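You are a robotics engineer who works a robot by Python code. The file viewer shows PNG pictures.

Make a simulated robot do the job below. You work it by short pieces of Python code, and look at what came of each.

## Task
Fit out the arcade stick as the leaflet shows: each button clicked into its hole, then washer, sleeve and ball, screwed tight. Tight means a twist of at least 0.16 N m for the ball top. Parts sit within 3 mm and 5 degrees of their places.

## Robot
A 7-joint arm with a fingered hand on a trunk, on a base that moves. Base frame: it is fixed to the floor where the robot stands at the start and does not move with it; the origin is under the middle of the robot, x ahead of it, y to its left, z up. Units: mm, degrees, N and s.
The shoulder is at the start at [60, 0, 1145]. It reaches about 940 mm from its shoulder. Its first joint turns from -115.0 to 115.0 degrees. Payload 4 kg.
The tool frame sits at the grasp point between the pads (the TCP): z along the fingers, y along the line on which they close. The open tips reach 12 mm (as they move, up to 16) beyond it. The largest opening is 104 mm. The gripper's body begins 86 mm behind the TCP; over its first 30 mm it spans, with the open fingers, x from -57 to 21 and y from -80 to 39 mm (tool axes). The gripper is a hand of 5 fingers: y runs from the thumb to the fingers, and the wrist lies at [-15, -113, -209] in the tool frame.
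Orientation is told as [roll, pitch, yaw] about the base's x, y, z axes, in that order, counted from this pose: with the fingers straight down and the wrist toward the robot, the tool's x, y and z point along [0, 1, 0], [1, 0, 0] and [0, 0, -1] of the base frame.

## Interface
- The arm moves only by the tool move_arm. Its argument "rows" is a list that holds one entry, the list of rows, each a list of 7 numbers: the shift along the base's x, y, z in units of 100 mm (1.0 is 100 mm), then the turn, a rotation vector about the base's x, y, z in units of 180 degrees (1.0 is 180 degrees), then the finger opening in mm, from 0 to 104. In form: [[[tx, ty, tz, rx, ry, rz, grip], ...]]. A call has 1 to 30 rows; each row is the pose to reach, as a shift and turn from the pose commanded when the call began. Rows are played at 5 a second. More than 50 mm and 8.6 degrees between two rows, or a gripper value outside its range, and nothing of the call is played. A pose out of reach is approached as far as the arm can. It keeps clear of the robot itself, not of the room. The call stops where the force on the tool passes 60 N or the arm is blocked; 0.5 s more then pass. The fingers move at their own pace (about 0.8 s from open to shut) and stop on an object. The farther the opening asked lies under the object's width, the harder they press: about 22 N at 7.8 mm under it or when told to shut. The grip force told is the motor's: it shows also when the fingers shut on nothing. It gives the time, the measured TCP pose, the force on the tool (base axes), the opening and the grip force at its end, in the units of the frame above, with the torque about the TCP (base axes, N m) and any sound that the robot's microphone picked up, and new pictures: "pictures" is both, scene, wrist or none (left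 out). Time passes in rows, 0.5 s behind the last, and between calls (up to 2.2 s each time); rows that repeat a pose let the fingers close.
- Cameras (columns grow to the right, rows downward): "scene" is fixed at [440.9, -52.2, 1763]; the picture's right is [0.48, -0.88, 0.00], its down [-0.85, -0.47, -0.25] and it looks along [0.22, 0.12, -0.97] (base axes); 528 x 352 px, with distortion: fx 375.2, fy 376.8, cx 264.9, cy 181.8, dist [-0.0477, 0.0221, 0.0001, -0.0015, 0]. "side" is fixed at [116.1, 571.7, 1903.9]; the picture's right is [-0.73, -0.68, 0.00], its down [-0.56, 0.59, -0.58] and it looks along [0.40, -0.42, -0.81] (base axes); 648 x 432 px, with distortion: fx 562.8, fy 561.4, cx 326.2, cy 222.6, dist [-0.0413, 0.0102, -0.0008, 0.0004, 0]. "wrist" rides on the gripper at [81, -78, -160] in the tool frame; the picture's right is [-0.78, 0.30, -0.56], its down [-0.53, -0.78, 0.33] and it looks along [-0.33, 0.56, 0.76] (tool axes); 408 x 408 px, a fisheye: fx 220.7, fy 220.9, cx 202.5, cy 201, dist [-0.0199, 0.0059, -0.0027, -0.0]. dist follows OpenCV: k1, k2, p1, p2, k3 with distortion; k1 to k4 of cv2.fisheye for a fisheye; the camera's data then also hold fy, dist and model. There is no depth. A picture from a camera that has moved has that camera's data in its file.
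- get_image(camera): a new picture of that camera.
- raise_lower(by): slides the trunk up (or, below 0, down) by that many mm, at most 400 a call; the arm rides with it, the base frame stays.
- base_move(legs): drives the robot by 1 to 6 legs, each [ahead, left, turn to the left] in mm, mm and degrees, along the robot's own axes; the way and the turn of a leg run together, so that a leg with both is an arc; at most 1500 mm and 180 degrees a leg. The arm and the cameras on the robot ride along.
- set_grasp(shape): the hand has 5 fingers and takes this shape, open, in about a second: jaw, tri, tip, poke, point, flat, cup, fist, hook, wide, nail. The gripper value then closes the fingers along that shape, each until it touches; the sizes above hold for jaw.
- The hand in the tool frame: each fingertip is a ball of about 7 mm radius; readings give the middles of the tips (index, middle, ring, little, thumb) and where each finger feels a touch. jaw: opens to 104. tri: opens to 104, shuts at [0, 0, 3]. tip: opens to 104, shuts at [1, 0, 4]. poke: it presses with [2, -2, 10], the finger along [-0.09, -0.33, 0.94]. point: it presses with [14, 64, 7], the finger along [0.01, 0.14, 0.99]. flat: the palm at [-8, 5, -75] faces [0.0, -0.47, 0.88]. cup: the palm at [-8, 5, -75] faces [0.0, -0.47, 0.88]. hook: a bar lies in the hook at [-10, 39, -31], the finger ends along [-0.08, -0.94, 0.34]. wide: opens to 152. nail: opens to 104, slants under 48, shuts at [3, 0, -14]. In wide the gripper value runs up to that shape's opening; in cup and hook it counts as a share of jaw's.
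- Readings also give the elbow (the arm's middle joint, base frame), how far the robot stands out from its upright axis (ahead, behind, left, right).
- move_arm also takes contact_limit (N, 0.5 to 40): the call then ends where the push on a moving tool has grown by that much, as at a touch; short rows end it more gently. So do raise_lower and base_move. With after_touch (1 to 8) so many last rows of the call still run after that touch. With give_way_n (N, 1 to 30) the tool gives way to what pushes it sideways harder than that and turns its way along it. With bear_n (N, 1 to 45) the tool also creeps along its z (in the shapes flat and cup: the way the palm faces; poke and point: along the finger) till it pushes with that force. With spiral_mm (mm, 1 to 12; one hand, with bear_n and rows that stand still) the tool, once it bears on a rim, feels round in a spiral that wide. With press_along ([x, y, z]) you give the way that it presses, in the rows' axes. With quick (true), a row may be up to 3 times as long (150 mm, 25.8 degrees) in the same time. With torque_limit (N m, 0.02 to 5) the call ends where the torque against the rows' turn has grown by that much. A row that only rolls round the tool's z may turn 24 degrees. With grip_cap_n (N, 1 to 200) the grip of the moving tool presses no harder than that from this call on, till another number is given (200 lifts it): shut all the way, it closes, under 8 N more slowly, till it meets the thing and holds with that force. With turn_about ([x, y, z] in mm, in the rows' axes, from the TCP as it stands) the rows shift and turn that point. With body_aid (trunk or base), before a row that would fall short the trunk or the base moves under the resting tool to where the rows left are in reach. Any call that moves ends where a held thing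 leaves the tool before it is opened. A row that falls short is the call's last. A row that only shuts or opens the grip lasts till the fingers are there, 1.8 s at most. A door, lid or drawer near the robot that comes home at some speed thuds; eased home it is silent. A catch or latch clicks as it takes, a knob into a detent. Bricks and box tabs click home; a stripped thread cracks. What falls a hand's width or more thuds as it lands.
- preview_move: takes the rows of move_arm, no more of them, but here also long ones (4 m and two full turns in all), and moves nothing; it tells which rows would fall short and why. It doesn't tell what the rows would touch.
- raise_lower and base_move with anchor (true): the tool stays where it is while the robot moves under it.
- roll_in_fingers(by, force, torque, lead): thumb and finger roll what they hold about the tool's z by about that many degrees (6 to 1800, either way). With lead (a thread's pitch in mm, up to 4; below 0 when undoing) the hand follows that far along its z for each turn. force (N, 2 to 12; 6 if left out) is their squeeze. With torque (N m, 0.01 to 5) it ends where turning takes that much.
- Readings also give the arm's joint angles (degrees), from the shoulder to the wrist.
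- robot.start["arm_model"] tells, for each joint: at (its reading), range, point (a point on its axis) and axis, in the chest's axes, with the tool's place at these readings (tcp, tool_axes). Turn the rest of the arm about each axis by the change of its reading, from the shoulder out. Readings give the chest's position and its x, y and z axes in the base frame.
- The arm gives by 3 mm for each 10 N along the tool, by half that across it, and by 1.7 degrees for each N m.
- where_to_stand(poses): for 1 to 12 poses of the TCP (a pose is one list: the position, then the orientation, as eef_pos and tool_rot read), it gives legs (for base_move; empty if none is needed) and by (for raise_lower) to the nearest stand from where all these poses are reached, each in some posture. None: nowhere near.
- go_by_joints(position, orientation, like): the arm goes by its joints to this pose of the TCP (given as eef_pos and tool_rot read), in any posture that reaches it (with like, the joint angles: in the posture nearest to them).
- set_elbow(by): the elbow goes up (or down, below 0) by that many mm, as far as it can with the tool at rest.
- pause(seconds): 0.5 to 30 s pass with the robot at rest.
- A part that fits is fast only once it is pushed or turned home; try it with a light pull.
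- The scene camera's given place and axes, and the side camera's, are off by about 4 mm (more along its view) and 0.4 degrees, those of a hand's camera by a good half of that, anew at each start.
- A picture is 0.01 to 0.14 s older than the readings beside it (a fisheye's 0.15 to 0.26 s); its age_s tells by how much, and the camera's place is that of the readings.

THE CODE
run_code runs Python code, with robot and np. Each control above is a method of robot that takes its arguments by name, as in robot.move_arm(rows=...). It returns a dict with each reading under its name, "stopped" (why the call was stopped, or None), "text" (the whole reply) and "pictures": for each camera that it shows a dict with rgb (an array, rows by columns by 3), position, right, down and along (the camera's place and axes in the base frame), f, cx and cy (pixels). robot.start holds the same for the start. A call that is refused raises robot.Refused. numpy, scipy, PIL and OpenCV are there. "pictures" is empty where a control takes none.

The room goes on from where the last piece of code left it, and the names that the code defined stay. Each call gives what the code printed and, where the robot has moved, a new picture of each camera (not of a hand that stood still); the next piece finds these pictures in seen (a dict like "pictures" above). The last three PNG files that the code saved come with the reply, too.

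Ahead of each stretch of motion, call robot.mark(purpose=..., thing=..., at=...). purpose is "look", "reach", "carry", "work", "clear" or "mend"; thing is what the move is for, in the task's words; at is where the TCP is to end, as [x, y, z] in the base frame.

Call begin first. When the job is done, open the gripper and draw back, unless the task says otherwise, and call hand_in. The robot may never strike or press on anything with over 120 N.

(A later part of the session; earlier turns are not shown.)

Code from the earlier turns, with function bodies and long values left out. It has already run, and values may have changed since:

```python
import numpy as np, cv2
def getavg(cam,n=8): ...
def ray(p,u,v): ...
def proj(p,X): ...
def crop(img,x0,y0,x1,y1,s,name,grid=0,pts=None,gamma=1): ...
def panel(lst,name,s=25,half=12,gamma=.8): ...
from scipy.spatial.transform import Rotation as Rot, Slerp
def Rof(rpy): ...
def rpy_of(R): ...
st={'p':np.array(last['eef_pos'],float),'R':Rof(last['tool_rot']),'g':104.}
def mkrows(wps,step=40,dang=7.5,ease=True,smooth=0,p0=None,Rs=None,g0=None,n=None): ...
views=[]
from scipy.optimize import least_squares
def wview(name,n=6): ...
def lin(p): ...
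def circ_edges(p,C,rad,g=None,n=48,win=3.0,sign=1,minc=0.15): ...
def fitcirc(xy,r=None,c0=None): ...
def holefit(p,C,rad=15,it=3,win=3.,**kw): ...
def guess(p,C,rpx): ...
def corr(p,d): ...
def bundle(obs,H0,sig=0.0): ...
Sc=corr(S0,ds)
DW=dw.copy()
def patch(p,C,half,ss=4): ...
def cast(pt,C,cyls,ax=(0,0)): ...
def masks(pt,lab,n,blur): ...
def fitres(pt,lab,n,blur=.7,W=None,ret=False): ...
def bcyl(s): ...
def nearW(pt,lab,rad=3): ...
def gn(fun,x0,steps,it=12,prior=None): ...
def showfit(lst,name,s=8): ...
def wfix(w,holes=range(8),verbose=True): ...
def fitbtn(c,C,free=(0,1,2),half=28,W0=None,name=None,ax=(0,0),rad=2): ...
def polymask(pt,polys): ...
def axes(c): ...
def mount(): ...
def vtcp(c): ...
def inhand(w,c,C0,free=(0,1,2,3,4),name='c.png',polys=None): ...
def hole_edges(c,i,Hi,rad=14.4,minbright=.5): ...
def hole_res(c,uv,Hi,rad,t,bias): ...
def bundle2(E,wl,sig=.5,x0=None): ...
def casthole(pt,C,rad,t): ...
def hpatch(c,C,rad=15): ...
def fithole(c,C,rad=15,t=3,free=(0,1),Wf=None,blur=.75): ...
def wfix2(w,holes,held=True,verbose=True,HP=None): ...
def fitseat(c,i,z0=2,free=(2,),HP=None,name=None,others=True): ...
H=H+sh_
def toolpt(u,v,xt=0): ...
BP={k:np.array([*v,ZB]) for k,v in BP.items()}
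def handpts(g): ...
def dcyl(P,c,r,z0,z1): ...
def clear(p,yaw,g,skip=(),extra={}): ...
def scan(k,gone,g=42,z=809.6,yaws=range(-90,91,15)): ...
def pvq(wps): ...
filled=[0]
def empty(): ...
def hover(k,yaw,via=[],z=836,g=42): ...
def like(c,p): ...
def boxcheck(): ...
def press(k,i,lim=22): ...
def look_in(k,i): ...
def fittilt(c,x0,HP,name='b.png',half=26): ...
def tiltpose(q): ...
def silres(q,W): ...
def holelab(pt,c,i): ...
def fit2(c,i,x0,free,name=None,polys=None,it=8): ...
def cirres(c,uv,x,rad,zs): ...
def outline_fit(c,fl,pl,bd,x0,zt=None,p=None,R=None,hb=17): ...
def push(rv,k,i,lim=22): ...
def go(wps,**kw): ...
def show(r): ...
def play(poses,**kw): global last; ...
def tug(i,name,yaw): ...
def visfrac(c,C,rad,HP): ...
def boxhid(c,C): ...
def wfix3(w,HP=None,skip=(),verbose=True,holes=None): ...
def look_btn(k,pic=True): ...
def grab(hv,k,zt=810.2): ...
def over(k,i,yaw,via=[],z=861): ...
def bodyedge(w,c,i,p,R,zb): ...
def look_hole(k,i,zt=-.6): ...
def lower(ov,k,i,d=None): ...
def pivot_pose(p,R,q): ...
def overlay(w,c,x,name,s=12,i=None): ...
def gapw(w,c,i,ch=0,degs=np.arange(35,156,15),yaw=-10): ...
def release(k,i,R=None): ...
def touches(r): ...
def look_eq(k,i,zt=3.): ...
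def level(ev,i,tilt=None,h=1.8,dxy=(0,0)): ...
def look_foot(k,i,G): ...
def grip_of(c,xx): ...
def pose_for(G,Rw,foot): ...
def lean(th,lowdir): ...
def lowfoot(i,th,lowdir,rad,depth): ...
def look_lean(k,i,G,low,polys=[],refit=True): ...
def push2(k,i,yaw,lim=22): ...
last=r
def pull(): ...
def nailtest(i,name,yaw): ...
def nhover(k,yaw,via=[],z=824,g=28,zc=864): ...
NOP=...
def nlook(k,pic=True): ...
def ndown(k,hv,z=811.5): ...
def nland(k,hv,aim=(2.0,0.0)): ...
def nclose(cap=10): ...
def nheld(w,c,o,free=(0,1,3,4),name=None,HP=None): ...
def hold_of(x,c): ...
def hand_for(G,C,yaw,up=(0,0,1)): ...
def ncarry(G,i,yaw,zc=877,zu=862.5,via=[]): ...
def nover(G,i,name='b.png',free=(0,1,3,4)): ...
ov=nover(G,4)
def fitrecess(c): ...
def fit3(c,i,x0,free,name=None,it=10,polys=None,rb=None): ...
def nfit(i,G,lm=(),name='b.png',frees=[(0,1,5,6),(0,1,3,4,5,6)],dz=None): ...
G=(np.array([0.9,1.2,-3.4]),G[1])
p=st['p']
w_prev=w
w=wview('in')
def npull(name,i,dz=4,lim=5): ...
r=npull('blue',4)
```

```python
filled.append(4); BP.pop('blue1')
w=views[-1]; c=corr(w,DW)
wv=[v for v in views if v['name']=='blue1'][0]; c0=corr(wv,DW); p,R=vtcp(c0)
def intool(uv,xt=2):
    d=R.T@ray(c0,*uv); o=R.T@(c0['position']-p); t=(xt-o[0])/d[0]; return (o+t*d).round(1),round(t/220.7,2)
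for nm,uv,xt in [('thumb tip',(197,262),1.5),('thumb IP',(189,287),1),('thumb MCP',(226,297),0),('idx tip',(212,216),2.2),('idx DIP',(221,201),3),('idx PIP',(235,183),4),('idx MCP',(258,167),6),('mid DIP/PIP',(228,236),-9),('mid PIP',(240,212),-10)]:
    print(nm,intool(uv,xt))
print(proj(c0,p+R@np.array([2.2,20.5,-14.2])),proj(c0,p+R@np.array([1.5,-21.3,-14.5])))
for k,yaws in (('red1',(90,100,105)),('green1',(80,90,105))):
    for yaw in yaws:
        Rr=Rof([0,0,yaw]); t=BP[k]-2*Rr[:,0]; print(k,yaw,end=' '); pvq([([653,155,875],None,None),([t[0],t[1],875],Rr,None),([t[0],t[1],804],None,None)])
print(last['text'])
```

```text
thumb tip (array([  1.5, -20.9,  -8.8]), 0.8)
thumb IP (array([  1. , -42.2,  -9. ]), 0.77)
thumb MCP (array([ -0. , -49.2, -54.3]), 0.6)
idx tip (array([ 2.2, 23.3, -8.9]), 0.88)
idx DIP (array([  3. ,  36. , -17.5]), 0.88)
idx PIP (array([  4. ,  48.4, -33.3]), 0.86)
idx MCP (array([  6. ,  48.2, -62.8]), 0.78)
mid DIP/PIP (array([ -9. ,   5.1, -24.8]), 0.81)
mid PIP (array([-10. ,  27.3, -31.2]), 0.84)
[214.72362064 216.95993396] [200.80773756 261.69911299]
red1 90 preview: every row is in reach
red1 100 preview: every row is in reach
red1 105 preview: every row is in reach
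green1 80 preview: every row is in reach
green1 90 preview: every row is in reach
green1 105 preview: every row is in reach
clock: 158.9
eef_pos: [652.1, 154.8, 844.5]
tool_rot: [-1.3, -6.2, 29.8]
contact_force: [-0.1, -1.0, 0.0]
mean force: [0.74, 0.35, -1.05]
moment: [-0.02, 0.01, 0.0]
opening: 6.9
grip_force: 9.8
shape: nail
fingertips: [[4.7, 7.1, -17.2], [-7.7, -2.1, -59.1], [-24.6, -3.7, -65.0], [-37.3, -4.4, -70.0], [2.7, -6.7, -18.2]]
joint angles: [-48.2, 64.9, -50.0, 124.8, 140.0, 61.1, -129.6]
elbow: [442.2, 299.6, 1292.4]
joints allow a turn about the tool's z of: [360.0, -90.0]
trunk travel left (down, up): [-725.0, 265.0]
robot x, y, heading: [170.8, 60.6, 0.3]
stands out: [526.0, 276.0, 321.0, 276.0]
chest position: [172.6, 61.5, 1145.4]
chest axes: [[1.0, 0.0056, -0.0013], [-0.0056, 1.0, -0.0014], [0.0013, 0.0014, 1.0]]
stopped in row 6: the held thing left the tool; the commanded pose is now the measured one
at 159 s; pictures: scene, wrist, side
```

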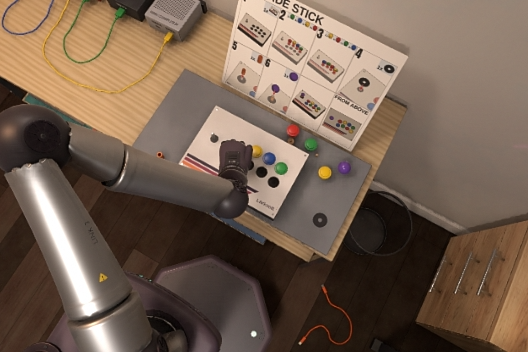

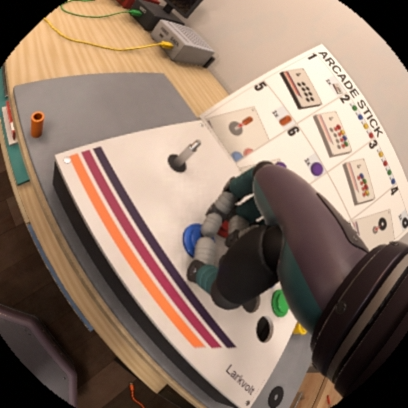

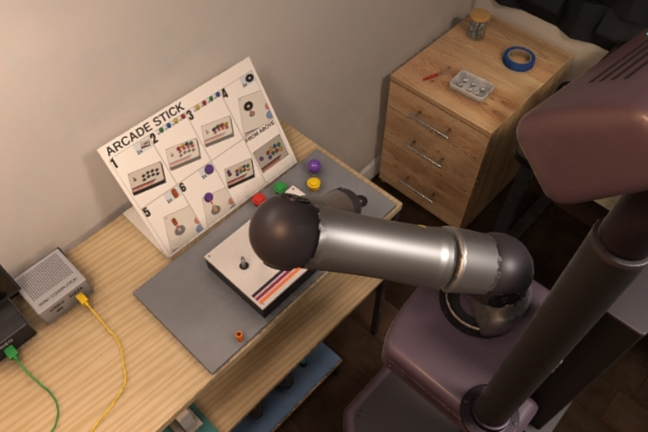

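```python
s=like(Sc,getavg('scene'))
for k in BP:
    x,e=fitbtn(s,BP[k],free=(0,1),half=10,rad=1); print(k,(x[:3]-BP[k]).round(1),round(e,3))
    assert np.linalg.norm(x[:2]-BP[k][:2])<3.5
nhover('green1',80,z=816,zc=866)
hv=nlook('green1'); crop(hv[0]['rgb'],165,200,245,290,8,'w.png',10,gamma=.7)
```

```text
red1 [-0.4  0.8  0. ] 0.021
green1 [-0.6 -0.2  0. ] 0.013
yel2 [-1.5  0.2  0. ] 0.022
preview: every row is in reach
pos [807.9, 5.0, 816.2] rot [0.2, 0.0, 80.2] F [-0.3, 0.3, -0.2] M [0.01, 0.01, -0.02] open 26.9 gf 0.0 t 161.4 q [-8.1, 84.7, -56.4, 60.0, 96.5, 88.1, -132.0]
   cmd [806.7   5.6 816. ] [ 0.  0. 80.]
fix [('s0', [0.2, 1.4]), ('s2', [0.6, 0.6]), ('s3', [0.0, -0.5]), ('s1', [0.5, 0.8]), ('s4', [0.0, 1.3]), ('yel2', [0.2, -2.2], 0.033)] [-0.77 -0.81  1.77  0.04 -0.03 -0.07]
btn [805.2   3.7 808.7] 0.019 plan [804.7   5.9 808.7] vtcp [807.2   7.5 814.7] [ 0.15 -0.01 80.12] raw [807.5   5.9 816.2] eef [807.9   5.  816.2] cmd [806.7   5.6 816. ]
btn in tool [ 1.34 -4.06  6.  ] tips [[  2.1  21.  -13.4]
 [  2.3 -22.4 -15.6]]
at 161 s; pictures: scene, wrist, side, b.png, w.png
```

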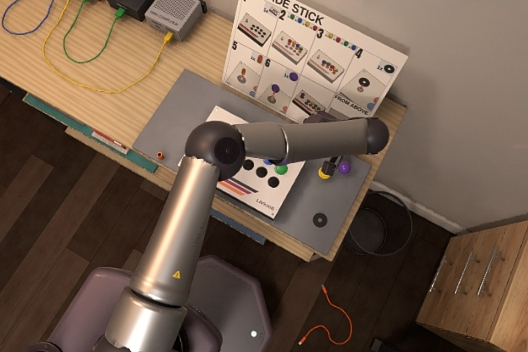

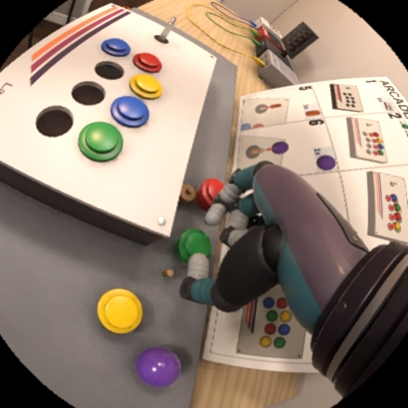

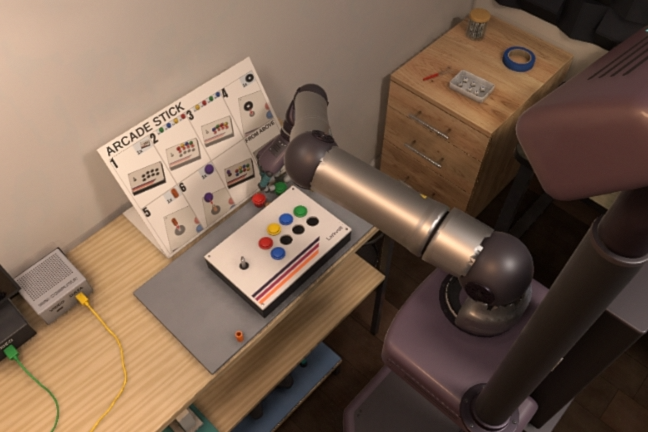

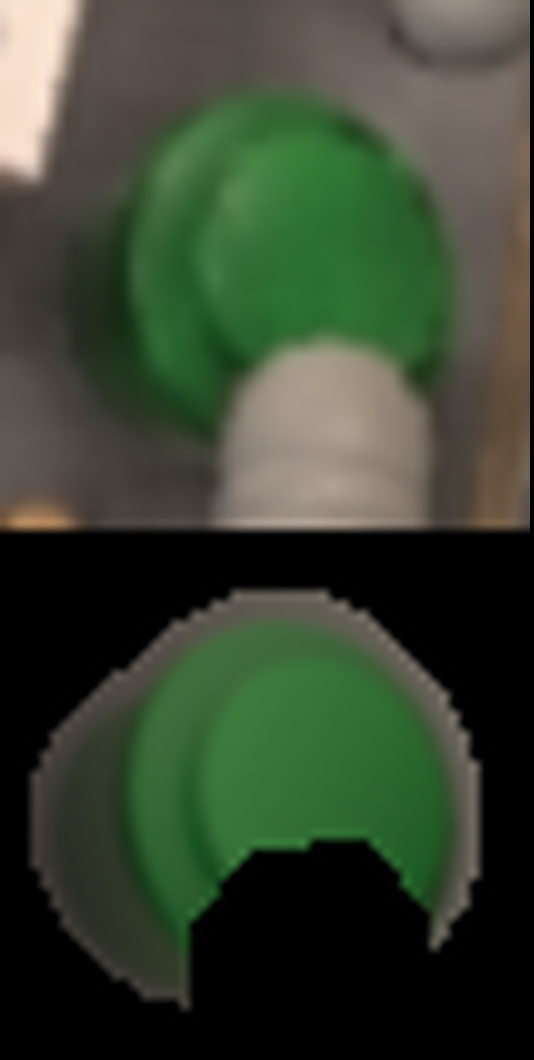

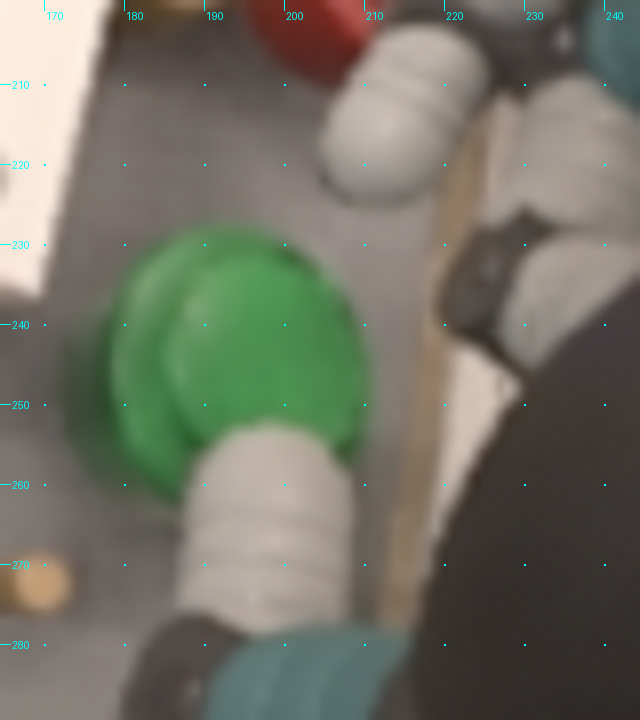

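```python
R=st['R']; t=st['p']+R@np.array([-.8,-3.0,0])+[0,0,-4]
go([(t,None,None)],n=2,ease=False)
hv=nlook('green1',False); crop(hv[0]['rgb'],165,200,245,290,8,'w.png',10,gamma=.7)
```

```text
pos [806.5, 1.6, 812.9] rot [0.1, -0.1, 80.1] F [1.0, -0.1, 0.2] M [0.04, 0.0, 0.03] open 26.9 gf 0.0 t 162.1 q [-7.7, 85.1, -56.2, 59.7, 96.6, 87.9, -132.3]
   cmd [806.9   2.5 812. ] [ 0.  0. 80.]
fix [('s0', [0.2, 0.8]), ('s2', [0.5, -0.0]), ('s3', [0.2, -0.5]), ('s1', [0.2, 0.0]), ('s4', [-0.2, 1.0]), ('yel2', [0.0, 0.5], 0.048)] [-0.29 -0.39  0.3  -0.02 -0.01 -0.02]
btn [805.3   2.6 808.7] 0.02 plan [804.7   5.9 808.7] vtcp [807.    2.8 811.4] [ 0.15 -0.02 79.96] raw [807.3   2.5 811.7] eef [806.5   1.6 812.9] cmd [806.9   2.5 812. ]
btn in tool [ 1.69 -0.55  2.75] tips [[  2.1  21.  -13.4]
 [  2.3 -22.4 -15.6]]
at 162 s; pictures: scene, wrist, side, w.png
```

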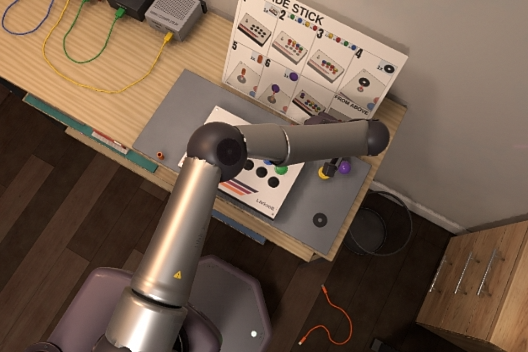

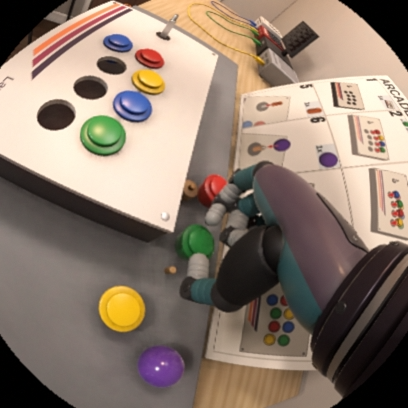

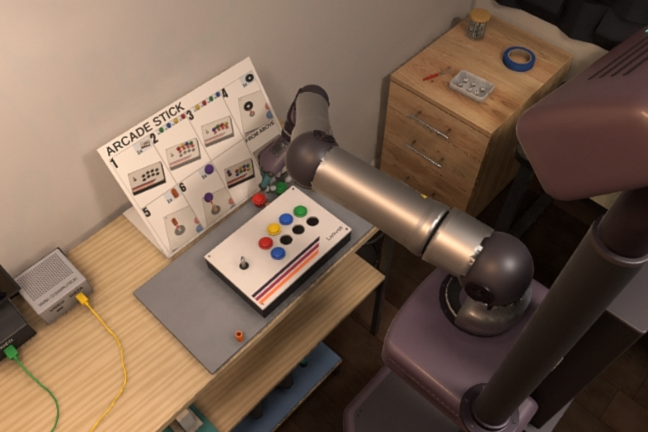

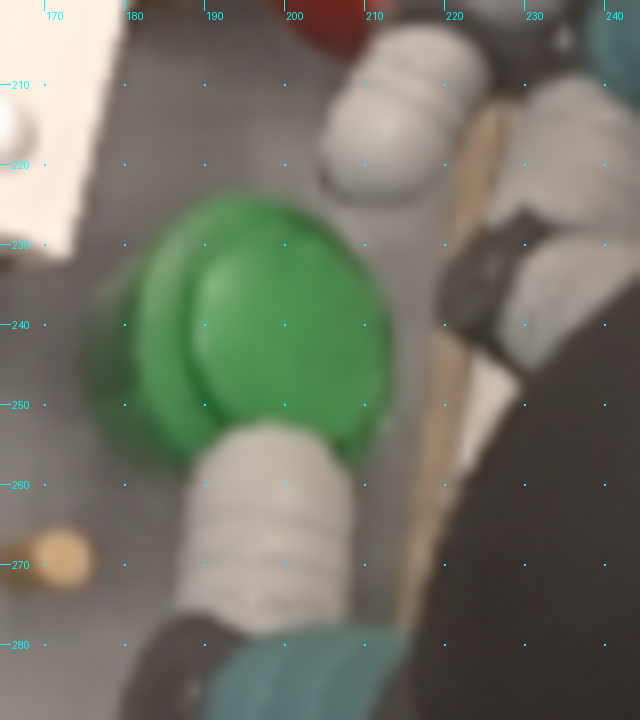

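```python
hv=nland('green1',hv,aim=(1.7,0.2)); w,c,p,x=hv; o=vtcp(c)[1].T@(x-p)
if abs(o[0]-1.7)<1.8 and -1<o[1]<1.8 and p[2]<808.3:
    w=nclose(); c=wfix3(w,NOP,skip=('green1',)); nheld(w,c,np.array([1.5,.5,-2.9]),free=(0,1))
else: crop(hv[0]['rgb'],165,200,245,290,8,'w.png',10,gamma=.7)
```

```text
pos [807.0, 1.4, 806.0] rot [0.1, -0.1, 80.1] F [-0.5, -0.2, 1.0] M [0.01, -0.01, 0.0] open 26.9 gf 0.0 t 163.6 q [-7.2, 85.6, -55.8, 59.2, 96.5, 87.5, -132.5]
   > touch: [[4.7, 16.4, -7.8], -, -, -, -]
   > stopped in row 5: the force on the tool changed by as much as was asked; the commanded pose now lies on the row's line, as far along as the tool got
   cmd [807.    1.4 806. ] [ 0.1 -0.1 80.1]
fix [('s0', [-0.0, 1.1]), ('s2', [0.4, 0.3]), ('s3', [0.0, 0.0]), ('s1', [-0.2, 0.3]), ('s4', [-0.4, 1.4]), ('yel2', [0.1, 0.5], 0.053)] [-0.22 -0.1   0.28 -0.02 -0.01 -0.02]
btn [805.6   3.6 808.7] 0.018 plan [804.7   5.9 808.7] vtcp [806.6   0.5 805.2] [ 0.18 -0.01 79.88] raw [806.7   0.3 805.6] eef [807.    1.4 806. ] cmd [807.    1.4 806. ]
btn in tool [ 1.58  2.89 -3.45] tips [[  2.1  21.  -14.3]
 [  2.3 -22.4 -15.6]]
at 164 s; pictures: scene, wrist, side, w.png
```

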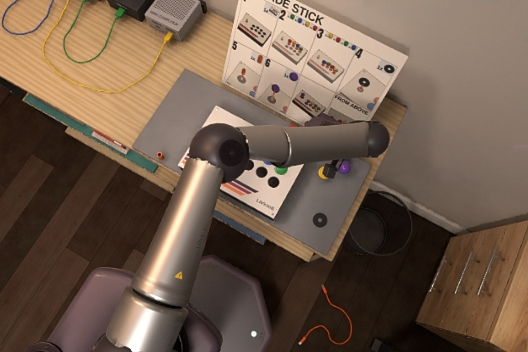

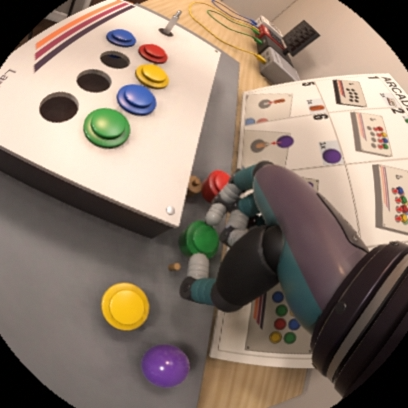

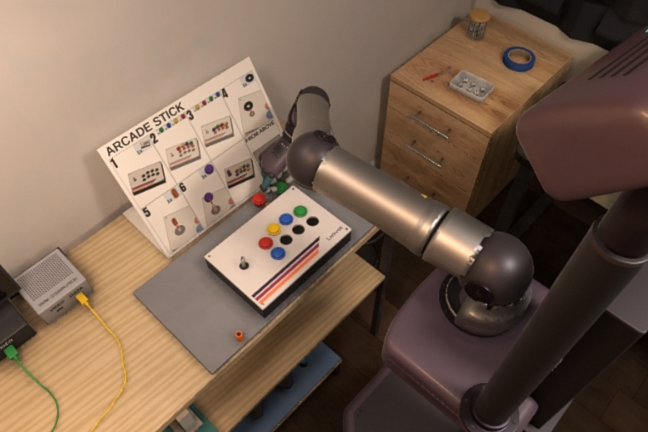

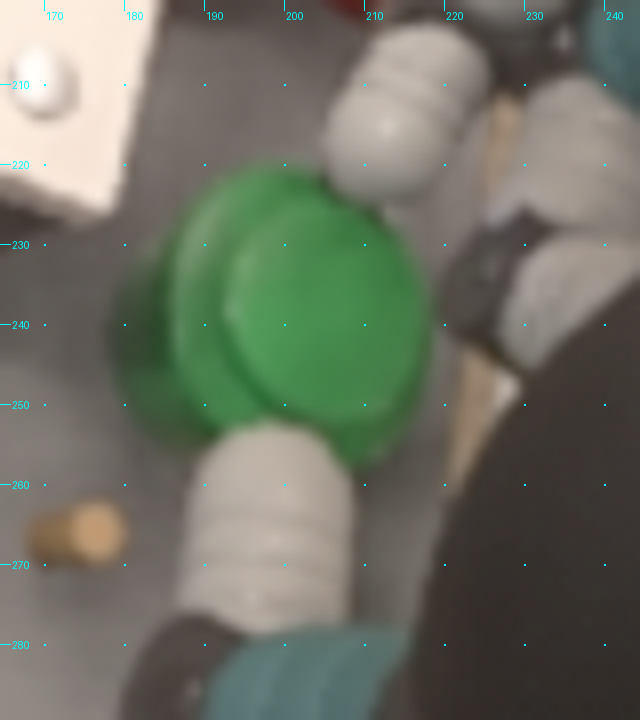

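```python
def nclose(cap=10,sh=(0,0)):
    p,R=st['p'],st['R']; q=p+R@np.array([*sh,0])
    r=play([((p+q)/2,R,st['g']),(q,R,st['g']),(q,R,st['g'])]+[(q,R,10)]*2,bear_n=3,grip_cap_n=cap); show(r); print(r['fingertips'][0],r['fingertips'][4])
    w=wview('closed'); crop(w['rgb'],165,200,245,290,8,'w.png',10,gamma=.7); return w
w=nclose(sh=(0,1.8)); c=wfix3(w,NOP,skip=('green1',)); nheld(w,c,np.array([1.5,.5,-2.9]),free=(0,1)); nheld(w,c,np.array([1.5,.5,-2.9]))
wb=[v for v in views if v['name']=='closed'][0]; panel([(wb,203,240),(w,203,240)],'p.png',s=9,half=36,gamma=.7)
```

```text
pos [806.3, 1.9, 806.3] rot [0.1, -0.1, 80.1] F [-0.2, 0.0, 2.2] M [-0.01, 0.01, -0.03] open 23.6 gf 9.7 t 165.6 q [-7.3, 85.6, -55.6, 59.1, 96.5, 87.3, -132.4]
   > mean force: [0.15, 0.03, 2.4]
   > touch: [[2.2, 14.4, -9.6], -, -, -, [0.1, -15.1, -6.7]]
[3.7, 18.8, -14.1] [2.0, -20.1, -14.7]
fix [('s0', [-0.3, 1.8]), ('s2', [-0.1, 0.5]), ('s3', [-0.0, 0.2]), ('s1', [-0.8, 0.9]), ('s4', [-0.3, 1.4]), ('yel2', [-0.4, 0.3], 0.049)] [-0.13  0.09  0.36 -0.04 -0.   -0.01]
held [806.2   1.9 808.    0.1   0.1] 0.0193 in tool [ 0.39  0.25 -2.9 ] vtcp [806.5   1.6 805.1]
held [805.2   2.5 808.   -6.3  -5. ] 0.0194 in tool [ 1.39  0.68 -2.9 ] vtcp [806.5   1.6 805.1]
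at 166 s; pictures: scene, wrist, side, w.png, p.png
```

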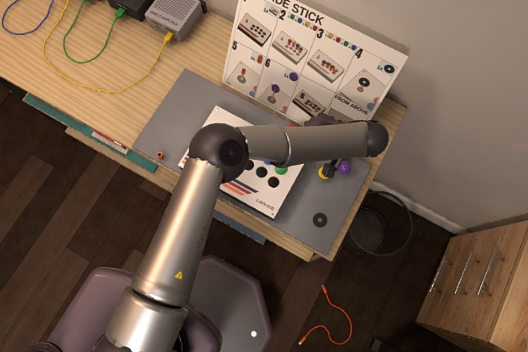

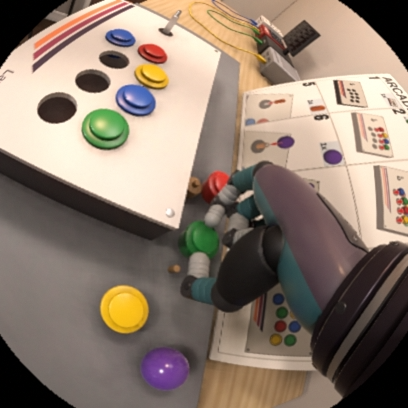

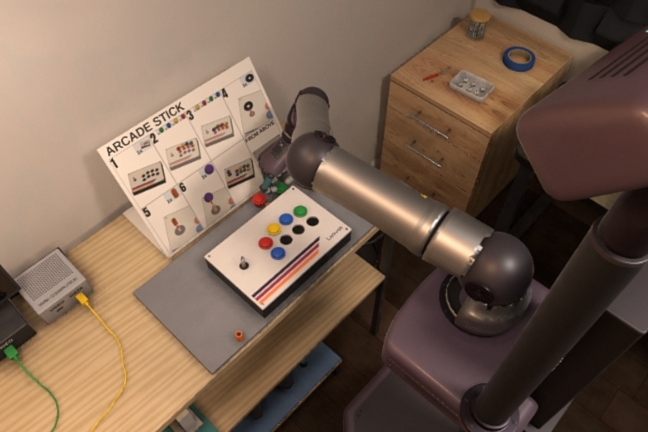

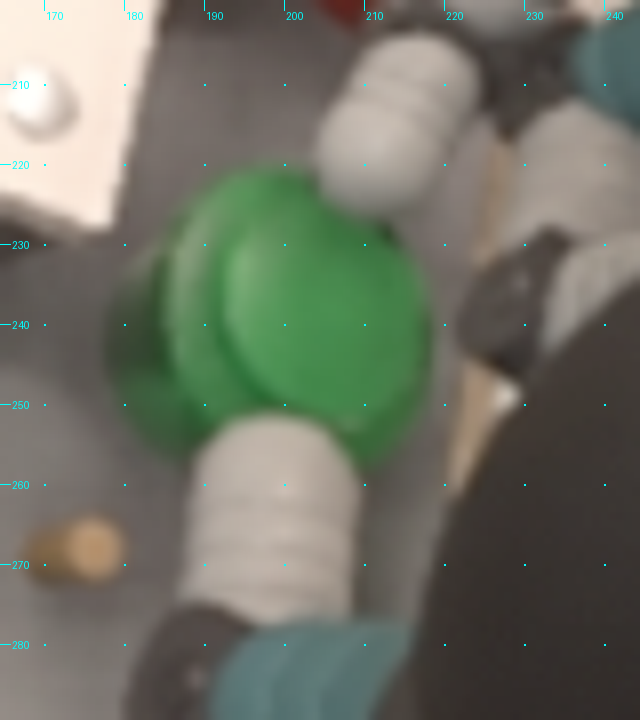

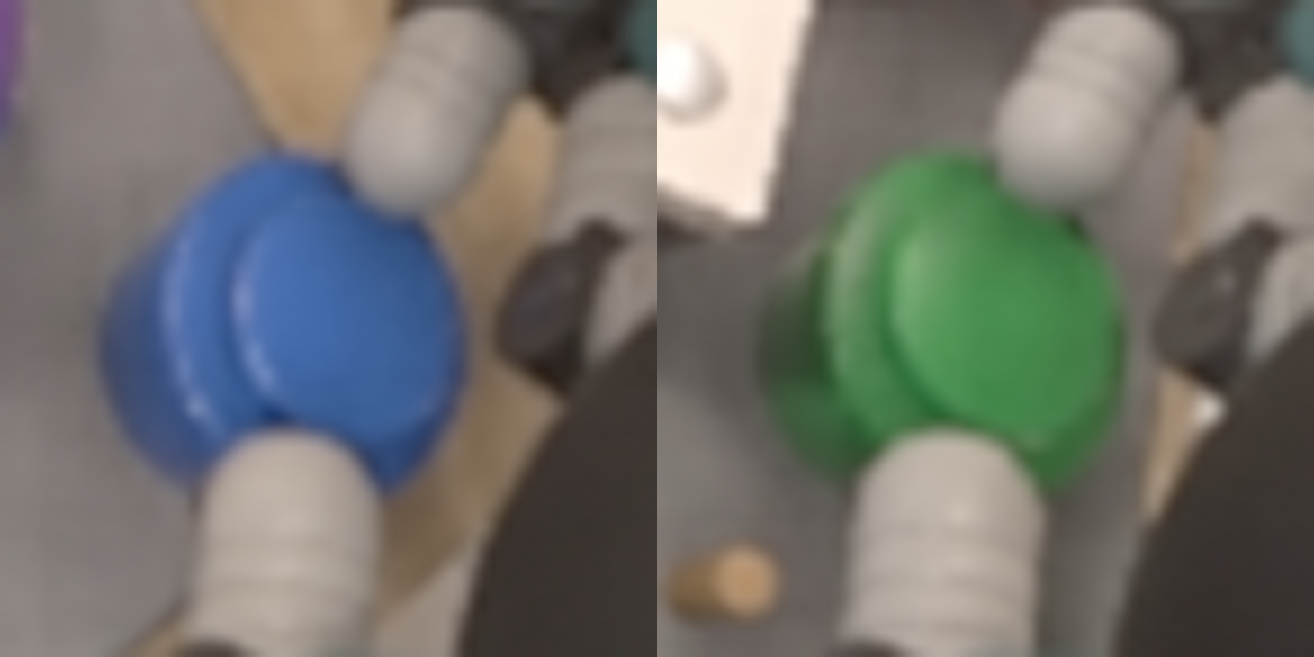

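```python
G=(np.array([0.8,1.3,-3.3]),G[1])
def ncarry(G,i,yaw,name,zc=877,zu=861.5,via=[]):
    t,R=hand_for(G,[*H[i,:2],zu],yaw); p=st['p']
    robot.mark(purpose='carry',thing=name+' button',at=[float(v) for v in (*t[:2].round(),838)])
    wps=[([p[0],p[1],zc-6],None,None)]+via+[([t[0],t[1],zc],R,None),(t,None,None)]
    rows,P,R,g=mkrows(wps,step=32,smooth=.45,p0=p+[0,0,7])
    rows=[[0,0,.07,0,0,0,10.]]+[[x[0],x[1],x[2]+.07]+x[3:] for x in rows]
    print([round(100*x[2]+p[2]) for x in rows],[round(100*x[0]+p[0]) for x in rows])
    if not pvq(wps): return
    ps=[(p+100*np.array(x[:3]),Rot.from_rotvec(np.pi*np.array(x[3:6])).as_matrix()@st['R'],10) for x in rows]
    r=play(ps); show(r); return r
r=ncarry(G,5,80,'green'); BP.pop('green1')
def nfit2(i,G,name='b.png'):
    w=wview('nf'); c=wfix3(w,NOP,skip=(i,)); p,R=vtcp(c)
    a=R@G[1]; x0=np.r_[p+R@G[0],np.degrees([-a[1],a[0]])]
    print('vtcp',p.round(1),rpy_of(R).round(1),'raw',vtcp(corr(w,DW))[0].round(1),'eef',w['tcp'],'cmd',st['p'].round(1),'pred rel',(x0[:3]-H[i]).round(1))
    for fr in [(0,1,5,6),(0,1,3,4,5,6)]:
        x,e=fit3(c,i,x0,fr,name=name); a=Rot.from_rotvec(np.radians([x[3],x[4],0])).apply([0,0,1])
        Hh=H[i]+[x[5],x[6],0]; print(round(e,4),'rel',(x[:3]-Hh).round(1),'tilt',x[3:5].round(1),'hole shift',x[5:].round(1),'foot',(x[:3]-16.8*a-Hh).round(1),'in tool',(R.T@(x[:3]-p)).round(1))
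    return w,c,x
w,c,x=nfit2(5,G); panel([(ov[0],197,242),(w,197,242)],'p.png',s=10,half=30,gamma=.7)
```

```text
[813, 828, 856, 871, 872, 873, 874, 875, 876, 870, 858] [806, 806, 806, 796, 774, 751, 729, 707, 685, 668, 667]
preview: every row is in reach
pos [666.6, 117.0, 858.0] rot [-1.3, -6.3, 80.1] F [-0.1, -0.4, 0.0] M [0.0, 0.02, 0.02] open 23.1 gf 10.1 t 168.4 q [-28.9, 69.2, -53.8, 102.7, 100.1, 87.9, -151.1]
   > touch: [[1.4, 14.1, -10.2], -, -, -, [0.3, -14.2, -6.2]]
fix [(6, [-0.1, -3.1]), (7, [-0.2, -3.3]), ('s3', [-0.8, -3.0]), ('s4', [-0.6, -1.0])] [ 0.16 -1.42  3.35  0.03  0.03  0.01]
vtcp [666.8 120.6 856.2] [-1.3 -6.4 80.1] raw [665.7 117.4 857.7] eef [666.6 117.  858. ] cmd [666.7 117.1 858.1] pred rel [ 0.1  3.5 18.9]
0.0476 rel [ 1.1  4.6 18.9] tilt [-0.3  0.1] hole shift [ 0.  -0.3] foot [1.1 4.5 2.1] in tool [-0.1  2.3 -3.2]
0.0433 rel [ 0.5  4.3 18.9] tilt [-4.3  2.8] hole shift [ 0.1 -0.5] foot [-0.3  3.   2.2] in tool [ 0.3  1.7 -3.2]
at 168 s; pictures: scene, wrist, side, b.png, p.png
```

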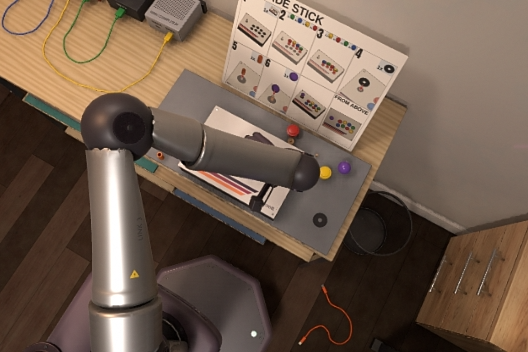

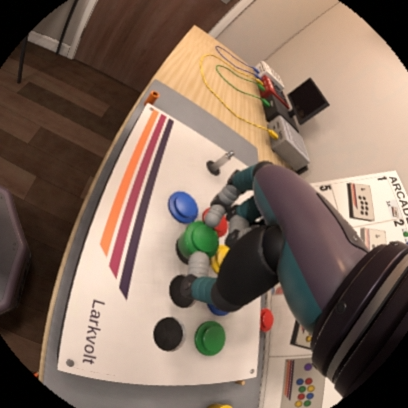

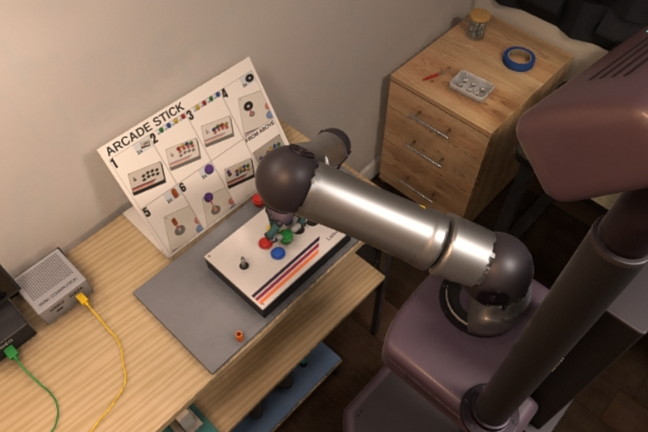

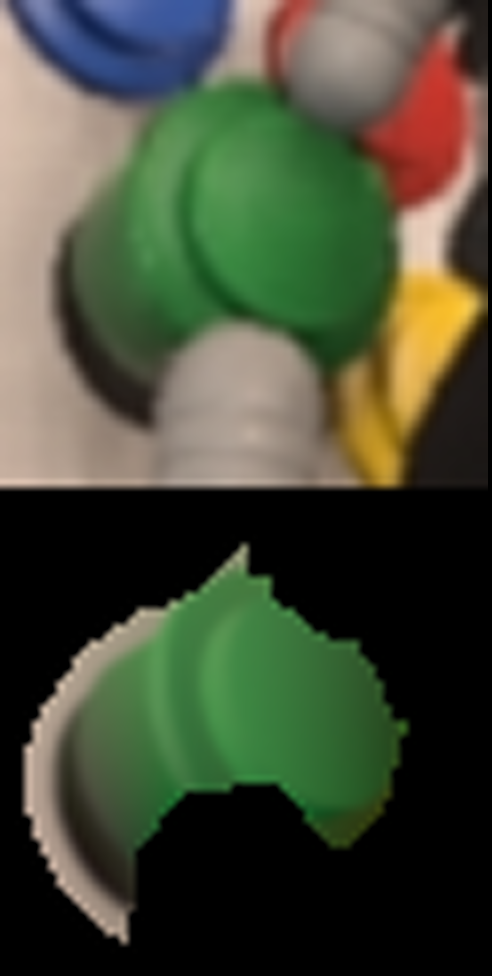

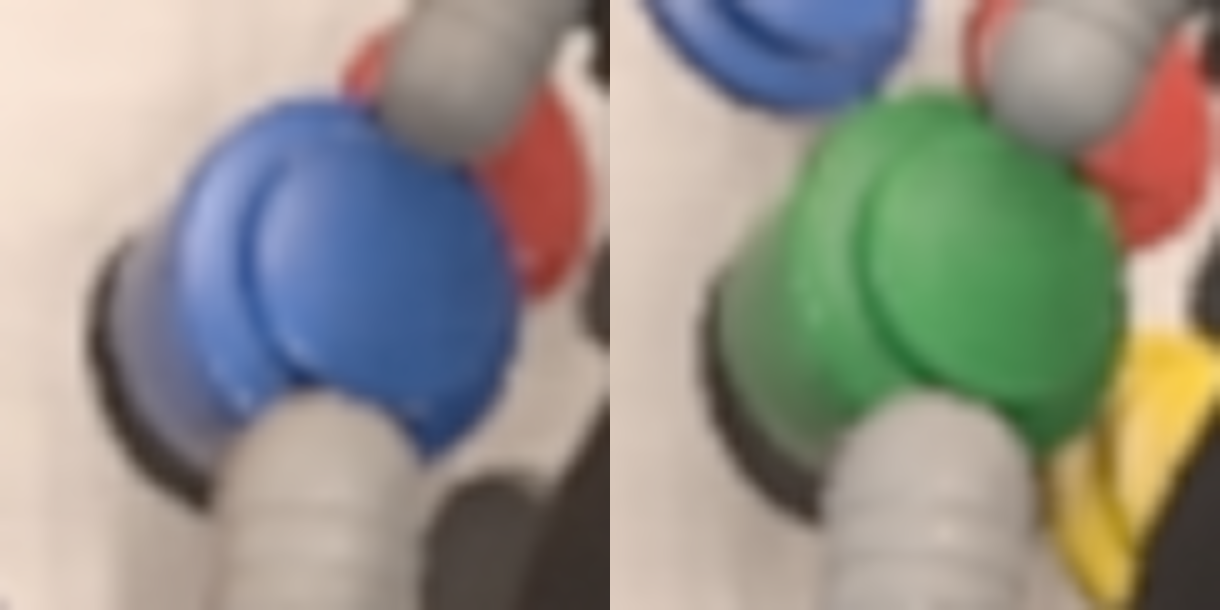

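```python
p=st['p']; r=go([(p+[.6,-2.9,-1.2],None,None)],n=2,ease=False,contact_limit=2)
w_prev=w; w,c,x=nfit2(5,G); panel([(w_prev,197,242),(w,197,242)],'p.png',s=10,half=30,gamma=.7)
```

```text
pos [667.7, 116.0, 856.5] rot [-1.3, -6.3, 80.1] F [0.0, 0.2, -0.5] M [-0.02, 0.01, 0.0] open 23.1 gf 9.6 t 169.1 q [-28.6, 69.4, -53.8, 102.3, 100.0, 87.9, -151.1]
   > touch: [[0.8, 14.0, -9.7], -, -, -, [0.0, -13.8, -7.0]]
   cmd [667.3 114.2 856.9] [-1.3 -6.6 80.1]
fix [('s3', [-0.1, -2.0]), ('s4', [-0.3, -0.8])] [ 0.21 -0.55  1.14  0.04  0.01 -0.01]
vtcp [668.2 116.2 856. ] [-1.3 -6.3 80.2] raw [667.8 115.  856.4] eef [667.7 116.  856.5] cmd [667.3 114.2 856.9] pred rel [ 1.5 -0.8 18.8]
0.0571 rel [ 1.   4.  18.8] tilt [-0.3  0.1] hole shift [ 1.9 -3.4] foot [1.  3.9 2. ] in tool [-0.3  2.9 -3.1]
0.057 rel [ 1.4  4.2 18.8] tilt [ 3.2 -1. ] hole shift [ 1.9 -3.4] foot [1.7 5.1 2. ] in tool [-0.7  3.1 -3.1]
at 169 s; pictures: scene, wrist, side, b.png, p.png
```

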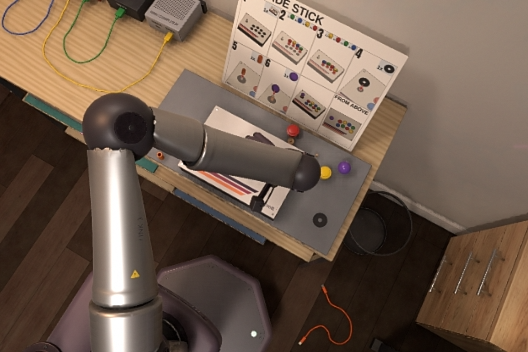

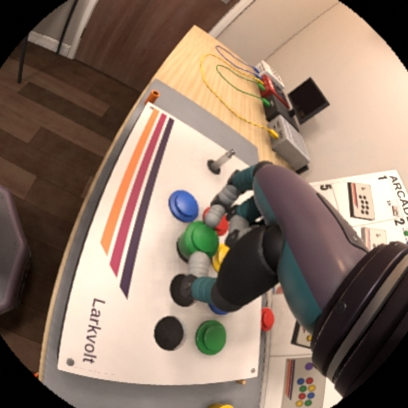

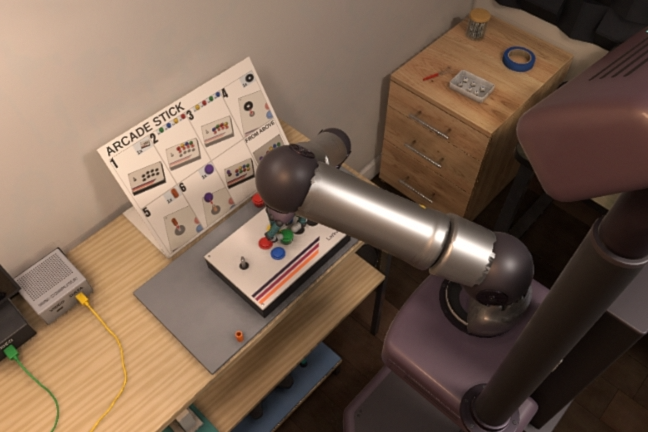

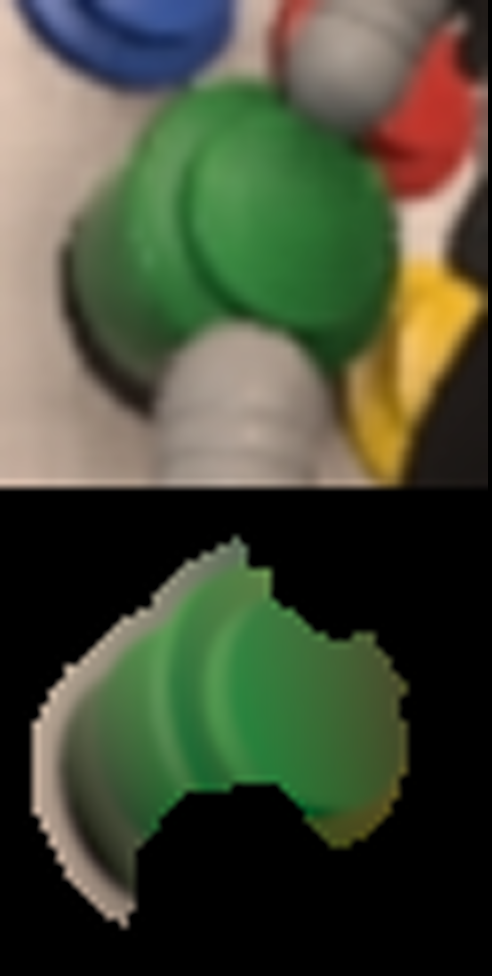

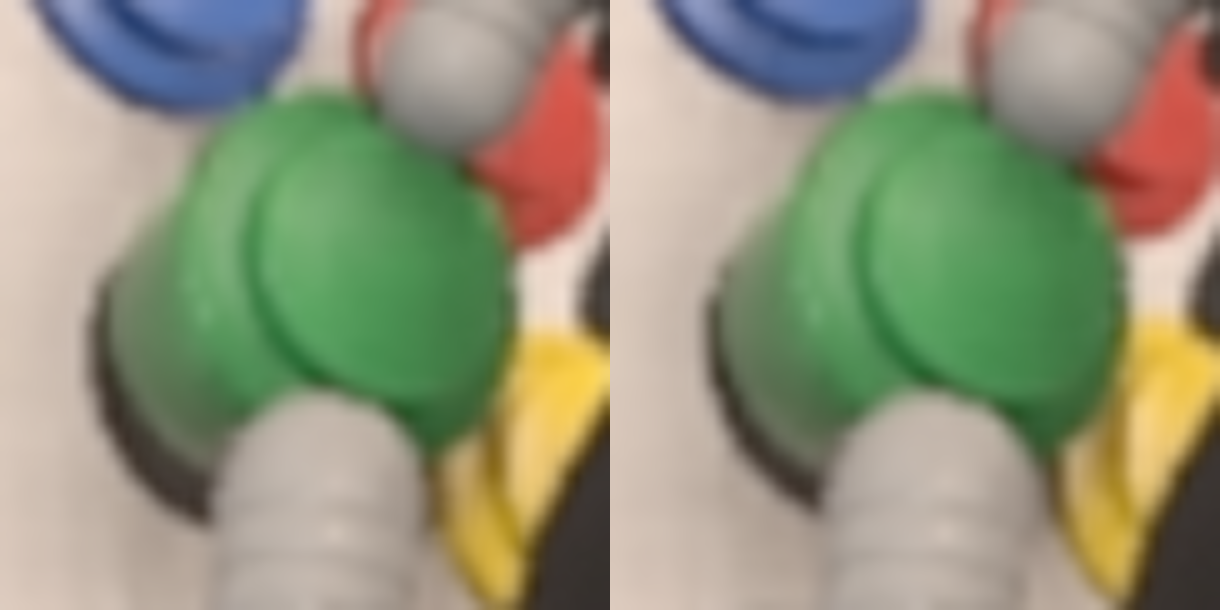

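```python
w_prev=w; w=wview('nf'); print(w['position']-w_prev['position'])
def lmfit(w,skip=(),HP=None,seats=True):
    c=corr(w,DW); HP=HP or NOP; ob=[]
    for j in empty():
        if j in skip or visfrac(c,H[j],15,HP)<.45: continue
        x=H[j].copy()
        for _ in range(2): x,e=fithole(c,x[:3],15.05,4.2,Wf=lambda pt:polymask(pt,[HP]))
        print('hole',j,(x[:2]-H[j,:2]).round(2),round(e,3),'uv',proj(c,x[:3]).round(2)); ob.append((H[j],proj(c,x[:3]),.2))
    for j in filled:
        C=H[j]+[0,0,.3]
        if j in skip or visfrac(c,C,17,HP)<.9: continue
        d,e=fitseat(c,j,z0=.3,free=(0,1),HP=HP); print('seat',j,d[:2],e,'uv',proj(c,H[j]+d).round(2)); ob.append((C,proj(c,H[j]+d),.5))
    return ob
for v in (views[-3],w_prev,w): print(v['name']); lmfit(v,skip=(5,))
panel([(w_prev,197,242),(w,197,242)],'p.png',s=10,half=30,gamma=.7)
```

```text
[0. 0. 0.]
nf
hole 6 [-0.09 -3.22] 0.019 uv [183.75 290.84]
hole 7 [-0.16 -3.26] 0.02 uv [169.56 333.96]
seat 3 [-0.07 -2.87] 0.026 uv [209.1  337.34]
seat 4 [-0.73 -2.23] 0.041 uv [182.2  206.86]
nf
hole 6 [ 1.79 -4.83] 0.017 uv [184.48 289.76]
hole 7 [ 1.8 -4.8] 0.021 uv [170.3  333.04]
seat 3 [ 0.3  -1.63] 0.042 uv [208.88 333.49]
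seat 4 [-0.18 -2.03] 0.063 uv [182.06 203.44]
nf
hole 6 [ 1.78 -4.83] 0.016 uv [184.47 289.77]
hole 7 [ 1.8 -4.8] 0.021 uv [170.31 333.04]
seat 3 [ 0.29 -1.61] 0.042 uv [208.87 333.47]
seat 4 [-0.15 -2.07] 0.062 uv [182.08 203.49]
at 169 s; pictures: p.png
```

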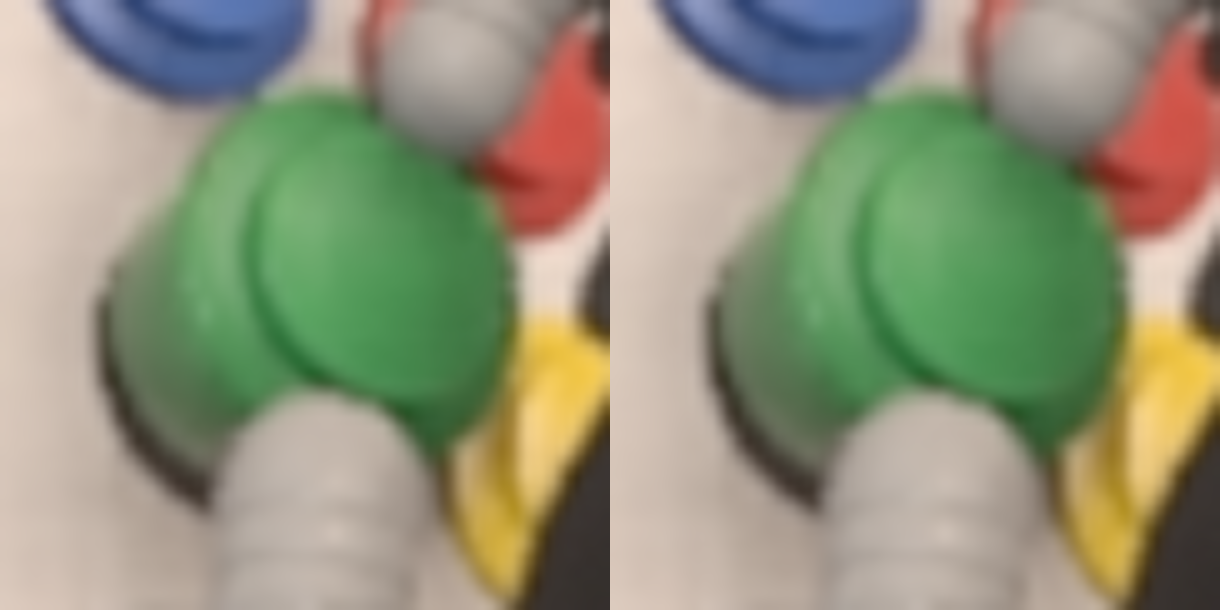

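```python
def wfix4(w,skip=(),HP=None,verbose=True,d0=None):
    HP=HP or NOP; d=np.zeros(6) if d0 is None else d0
    for rep in range(3):
        c=corr(w,DW+d); ob=[]; log=[]
        for j in empty():
            vis=visfrac(c,H[j],15,HP)
            if j in skip or vis<.45: continue
            x=H[j].copy()
            for _ in range(2 if rep==0 else 1): x,e=fithole(c,x[:3],15.05,4.2,Wf=lambda pt:polymask(pt,[HP]))
            if e<.04: ob.append((H[j],proj(c,x[:3]),.1/vis**2)); log.append((j,(x[:2]-H[j,:2]).round(1).tolist()))
        for j in filled:
            C=H[j]+[0,0,.3]
            if j in skip or visfrac(c,C,17,HP)<.9: continue
            dd,e=fitseat(c,j,z0=.3,free=(0,1),HP=HP); ob.append((C,proj(c,H[j]+dd),.6 if e<.05 else 1.2)); log.append(('s%d'%j,dd[:2].round(1).tolist()))
        if not ob: return c
        fun=lambda d:np.r_[np.concatenate([(proj(corr(w,DW+d),X)-uv)/s for X,uv,s in ob]),axes(c)@d[:3]/np.array([3,3,.8]),d[3:]/.12]
        dn=least_squares(fun,d,loss='soft_l1').x; ch=np.abs(dn-d)[:3].max(); d=dn
        if ch<.4: break
    c=corr(w,DW+d)
    if verbose: print('fix',log,(axes(c)@d[:3]).round(1),d[3:].round(2))
    return c
def nwhere(i,T=(1.9,1.5),pic=True):
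    w=wview('nf'); c=wfix4(w,skip=(i,)); p,R=vtcp(c); Ry=Rof([0,0,rpy_of(R)[2]])
    err=H[i]-Ry@np.array([*T,0])-p
    print('vtcp',p.round(1),'raw',vtcp(corr(w,DW))[0].round(1),'eef',w['tcp'],'cmd',st['p'].round(1),'to go',err[:2].round(1),'foot height',round(p[2]+3.3-16.8-H[i,2],1))
    if pic: panel([(views[-2],197,242),(w,197,242)],'p.png',s=10,half=30,gamma=.7)
    return w,c,err
p=st['p']; r=go([(p+[1.2,-3.2,-.3],None,None)],n=2,ease=False,contact_limit=2)
w,c,err=nwhere(5)
```

```text
pos [669.3, 111.5, 857.0] rot [-1.3, -6.3, 80.1] F [-0.2, -0.9, -0.2] M [0.04, 0.02, 0.01] open 23.1 gf 10.3 t 169.9 q [-28.0, 69.6, -53.8, 101.8, 99.7, 88.1, -151.2]
   > touch: [[0.7, 14.0, -9.5], -, -, -, [0.6, -14.2, -7.0]]
   cmd [668.5 111.  856.6] [-1.3 -6.6 80.1]
fix [(6, [0.0, -0.0]), (7, [0.0, -0.0]), ('s3', [-0.1, -0.3]), ('s4', [-0.4, 0.4])] [-0.8  4.1 -0.3] [0.   0.   0.02]
vtcp [667.7 115.8 855.5] raw [668.5 111.7 855.8] eef [669.3 111.5 857. ] cmd [668.5 111.  856.6] to go [-0.1  0.6] foot height 1.4
at 170 s; pictures: scene, wrist, side, p.png
```

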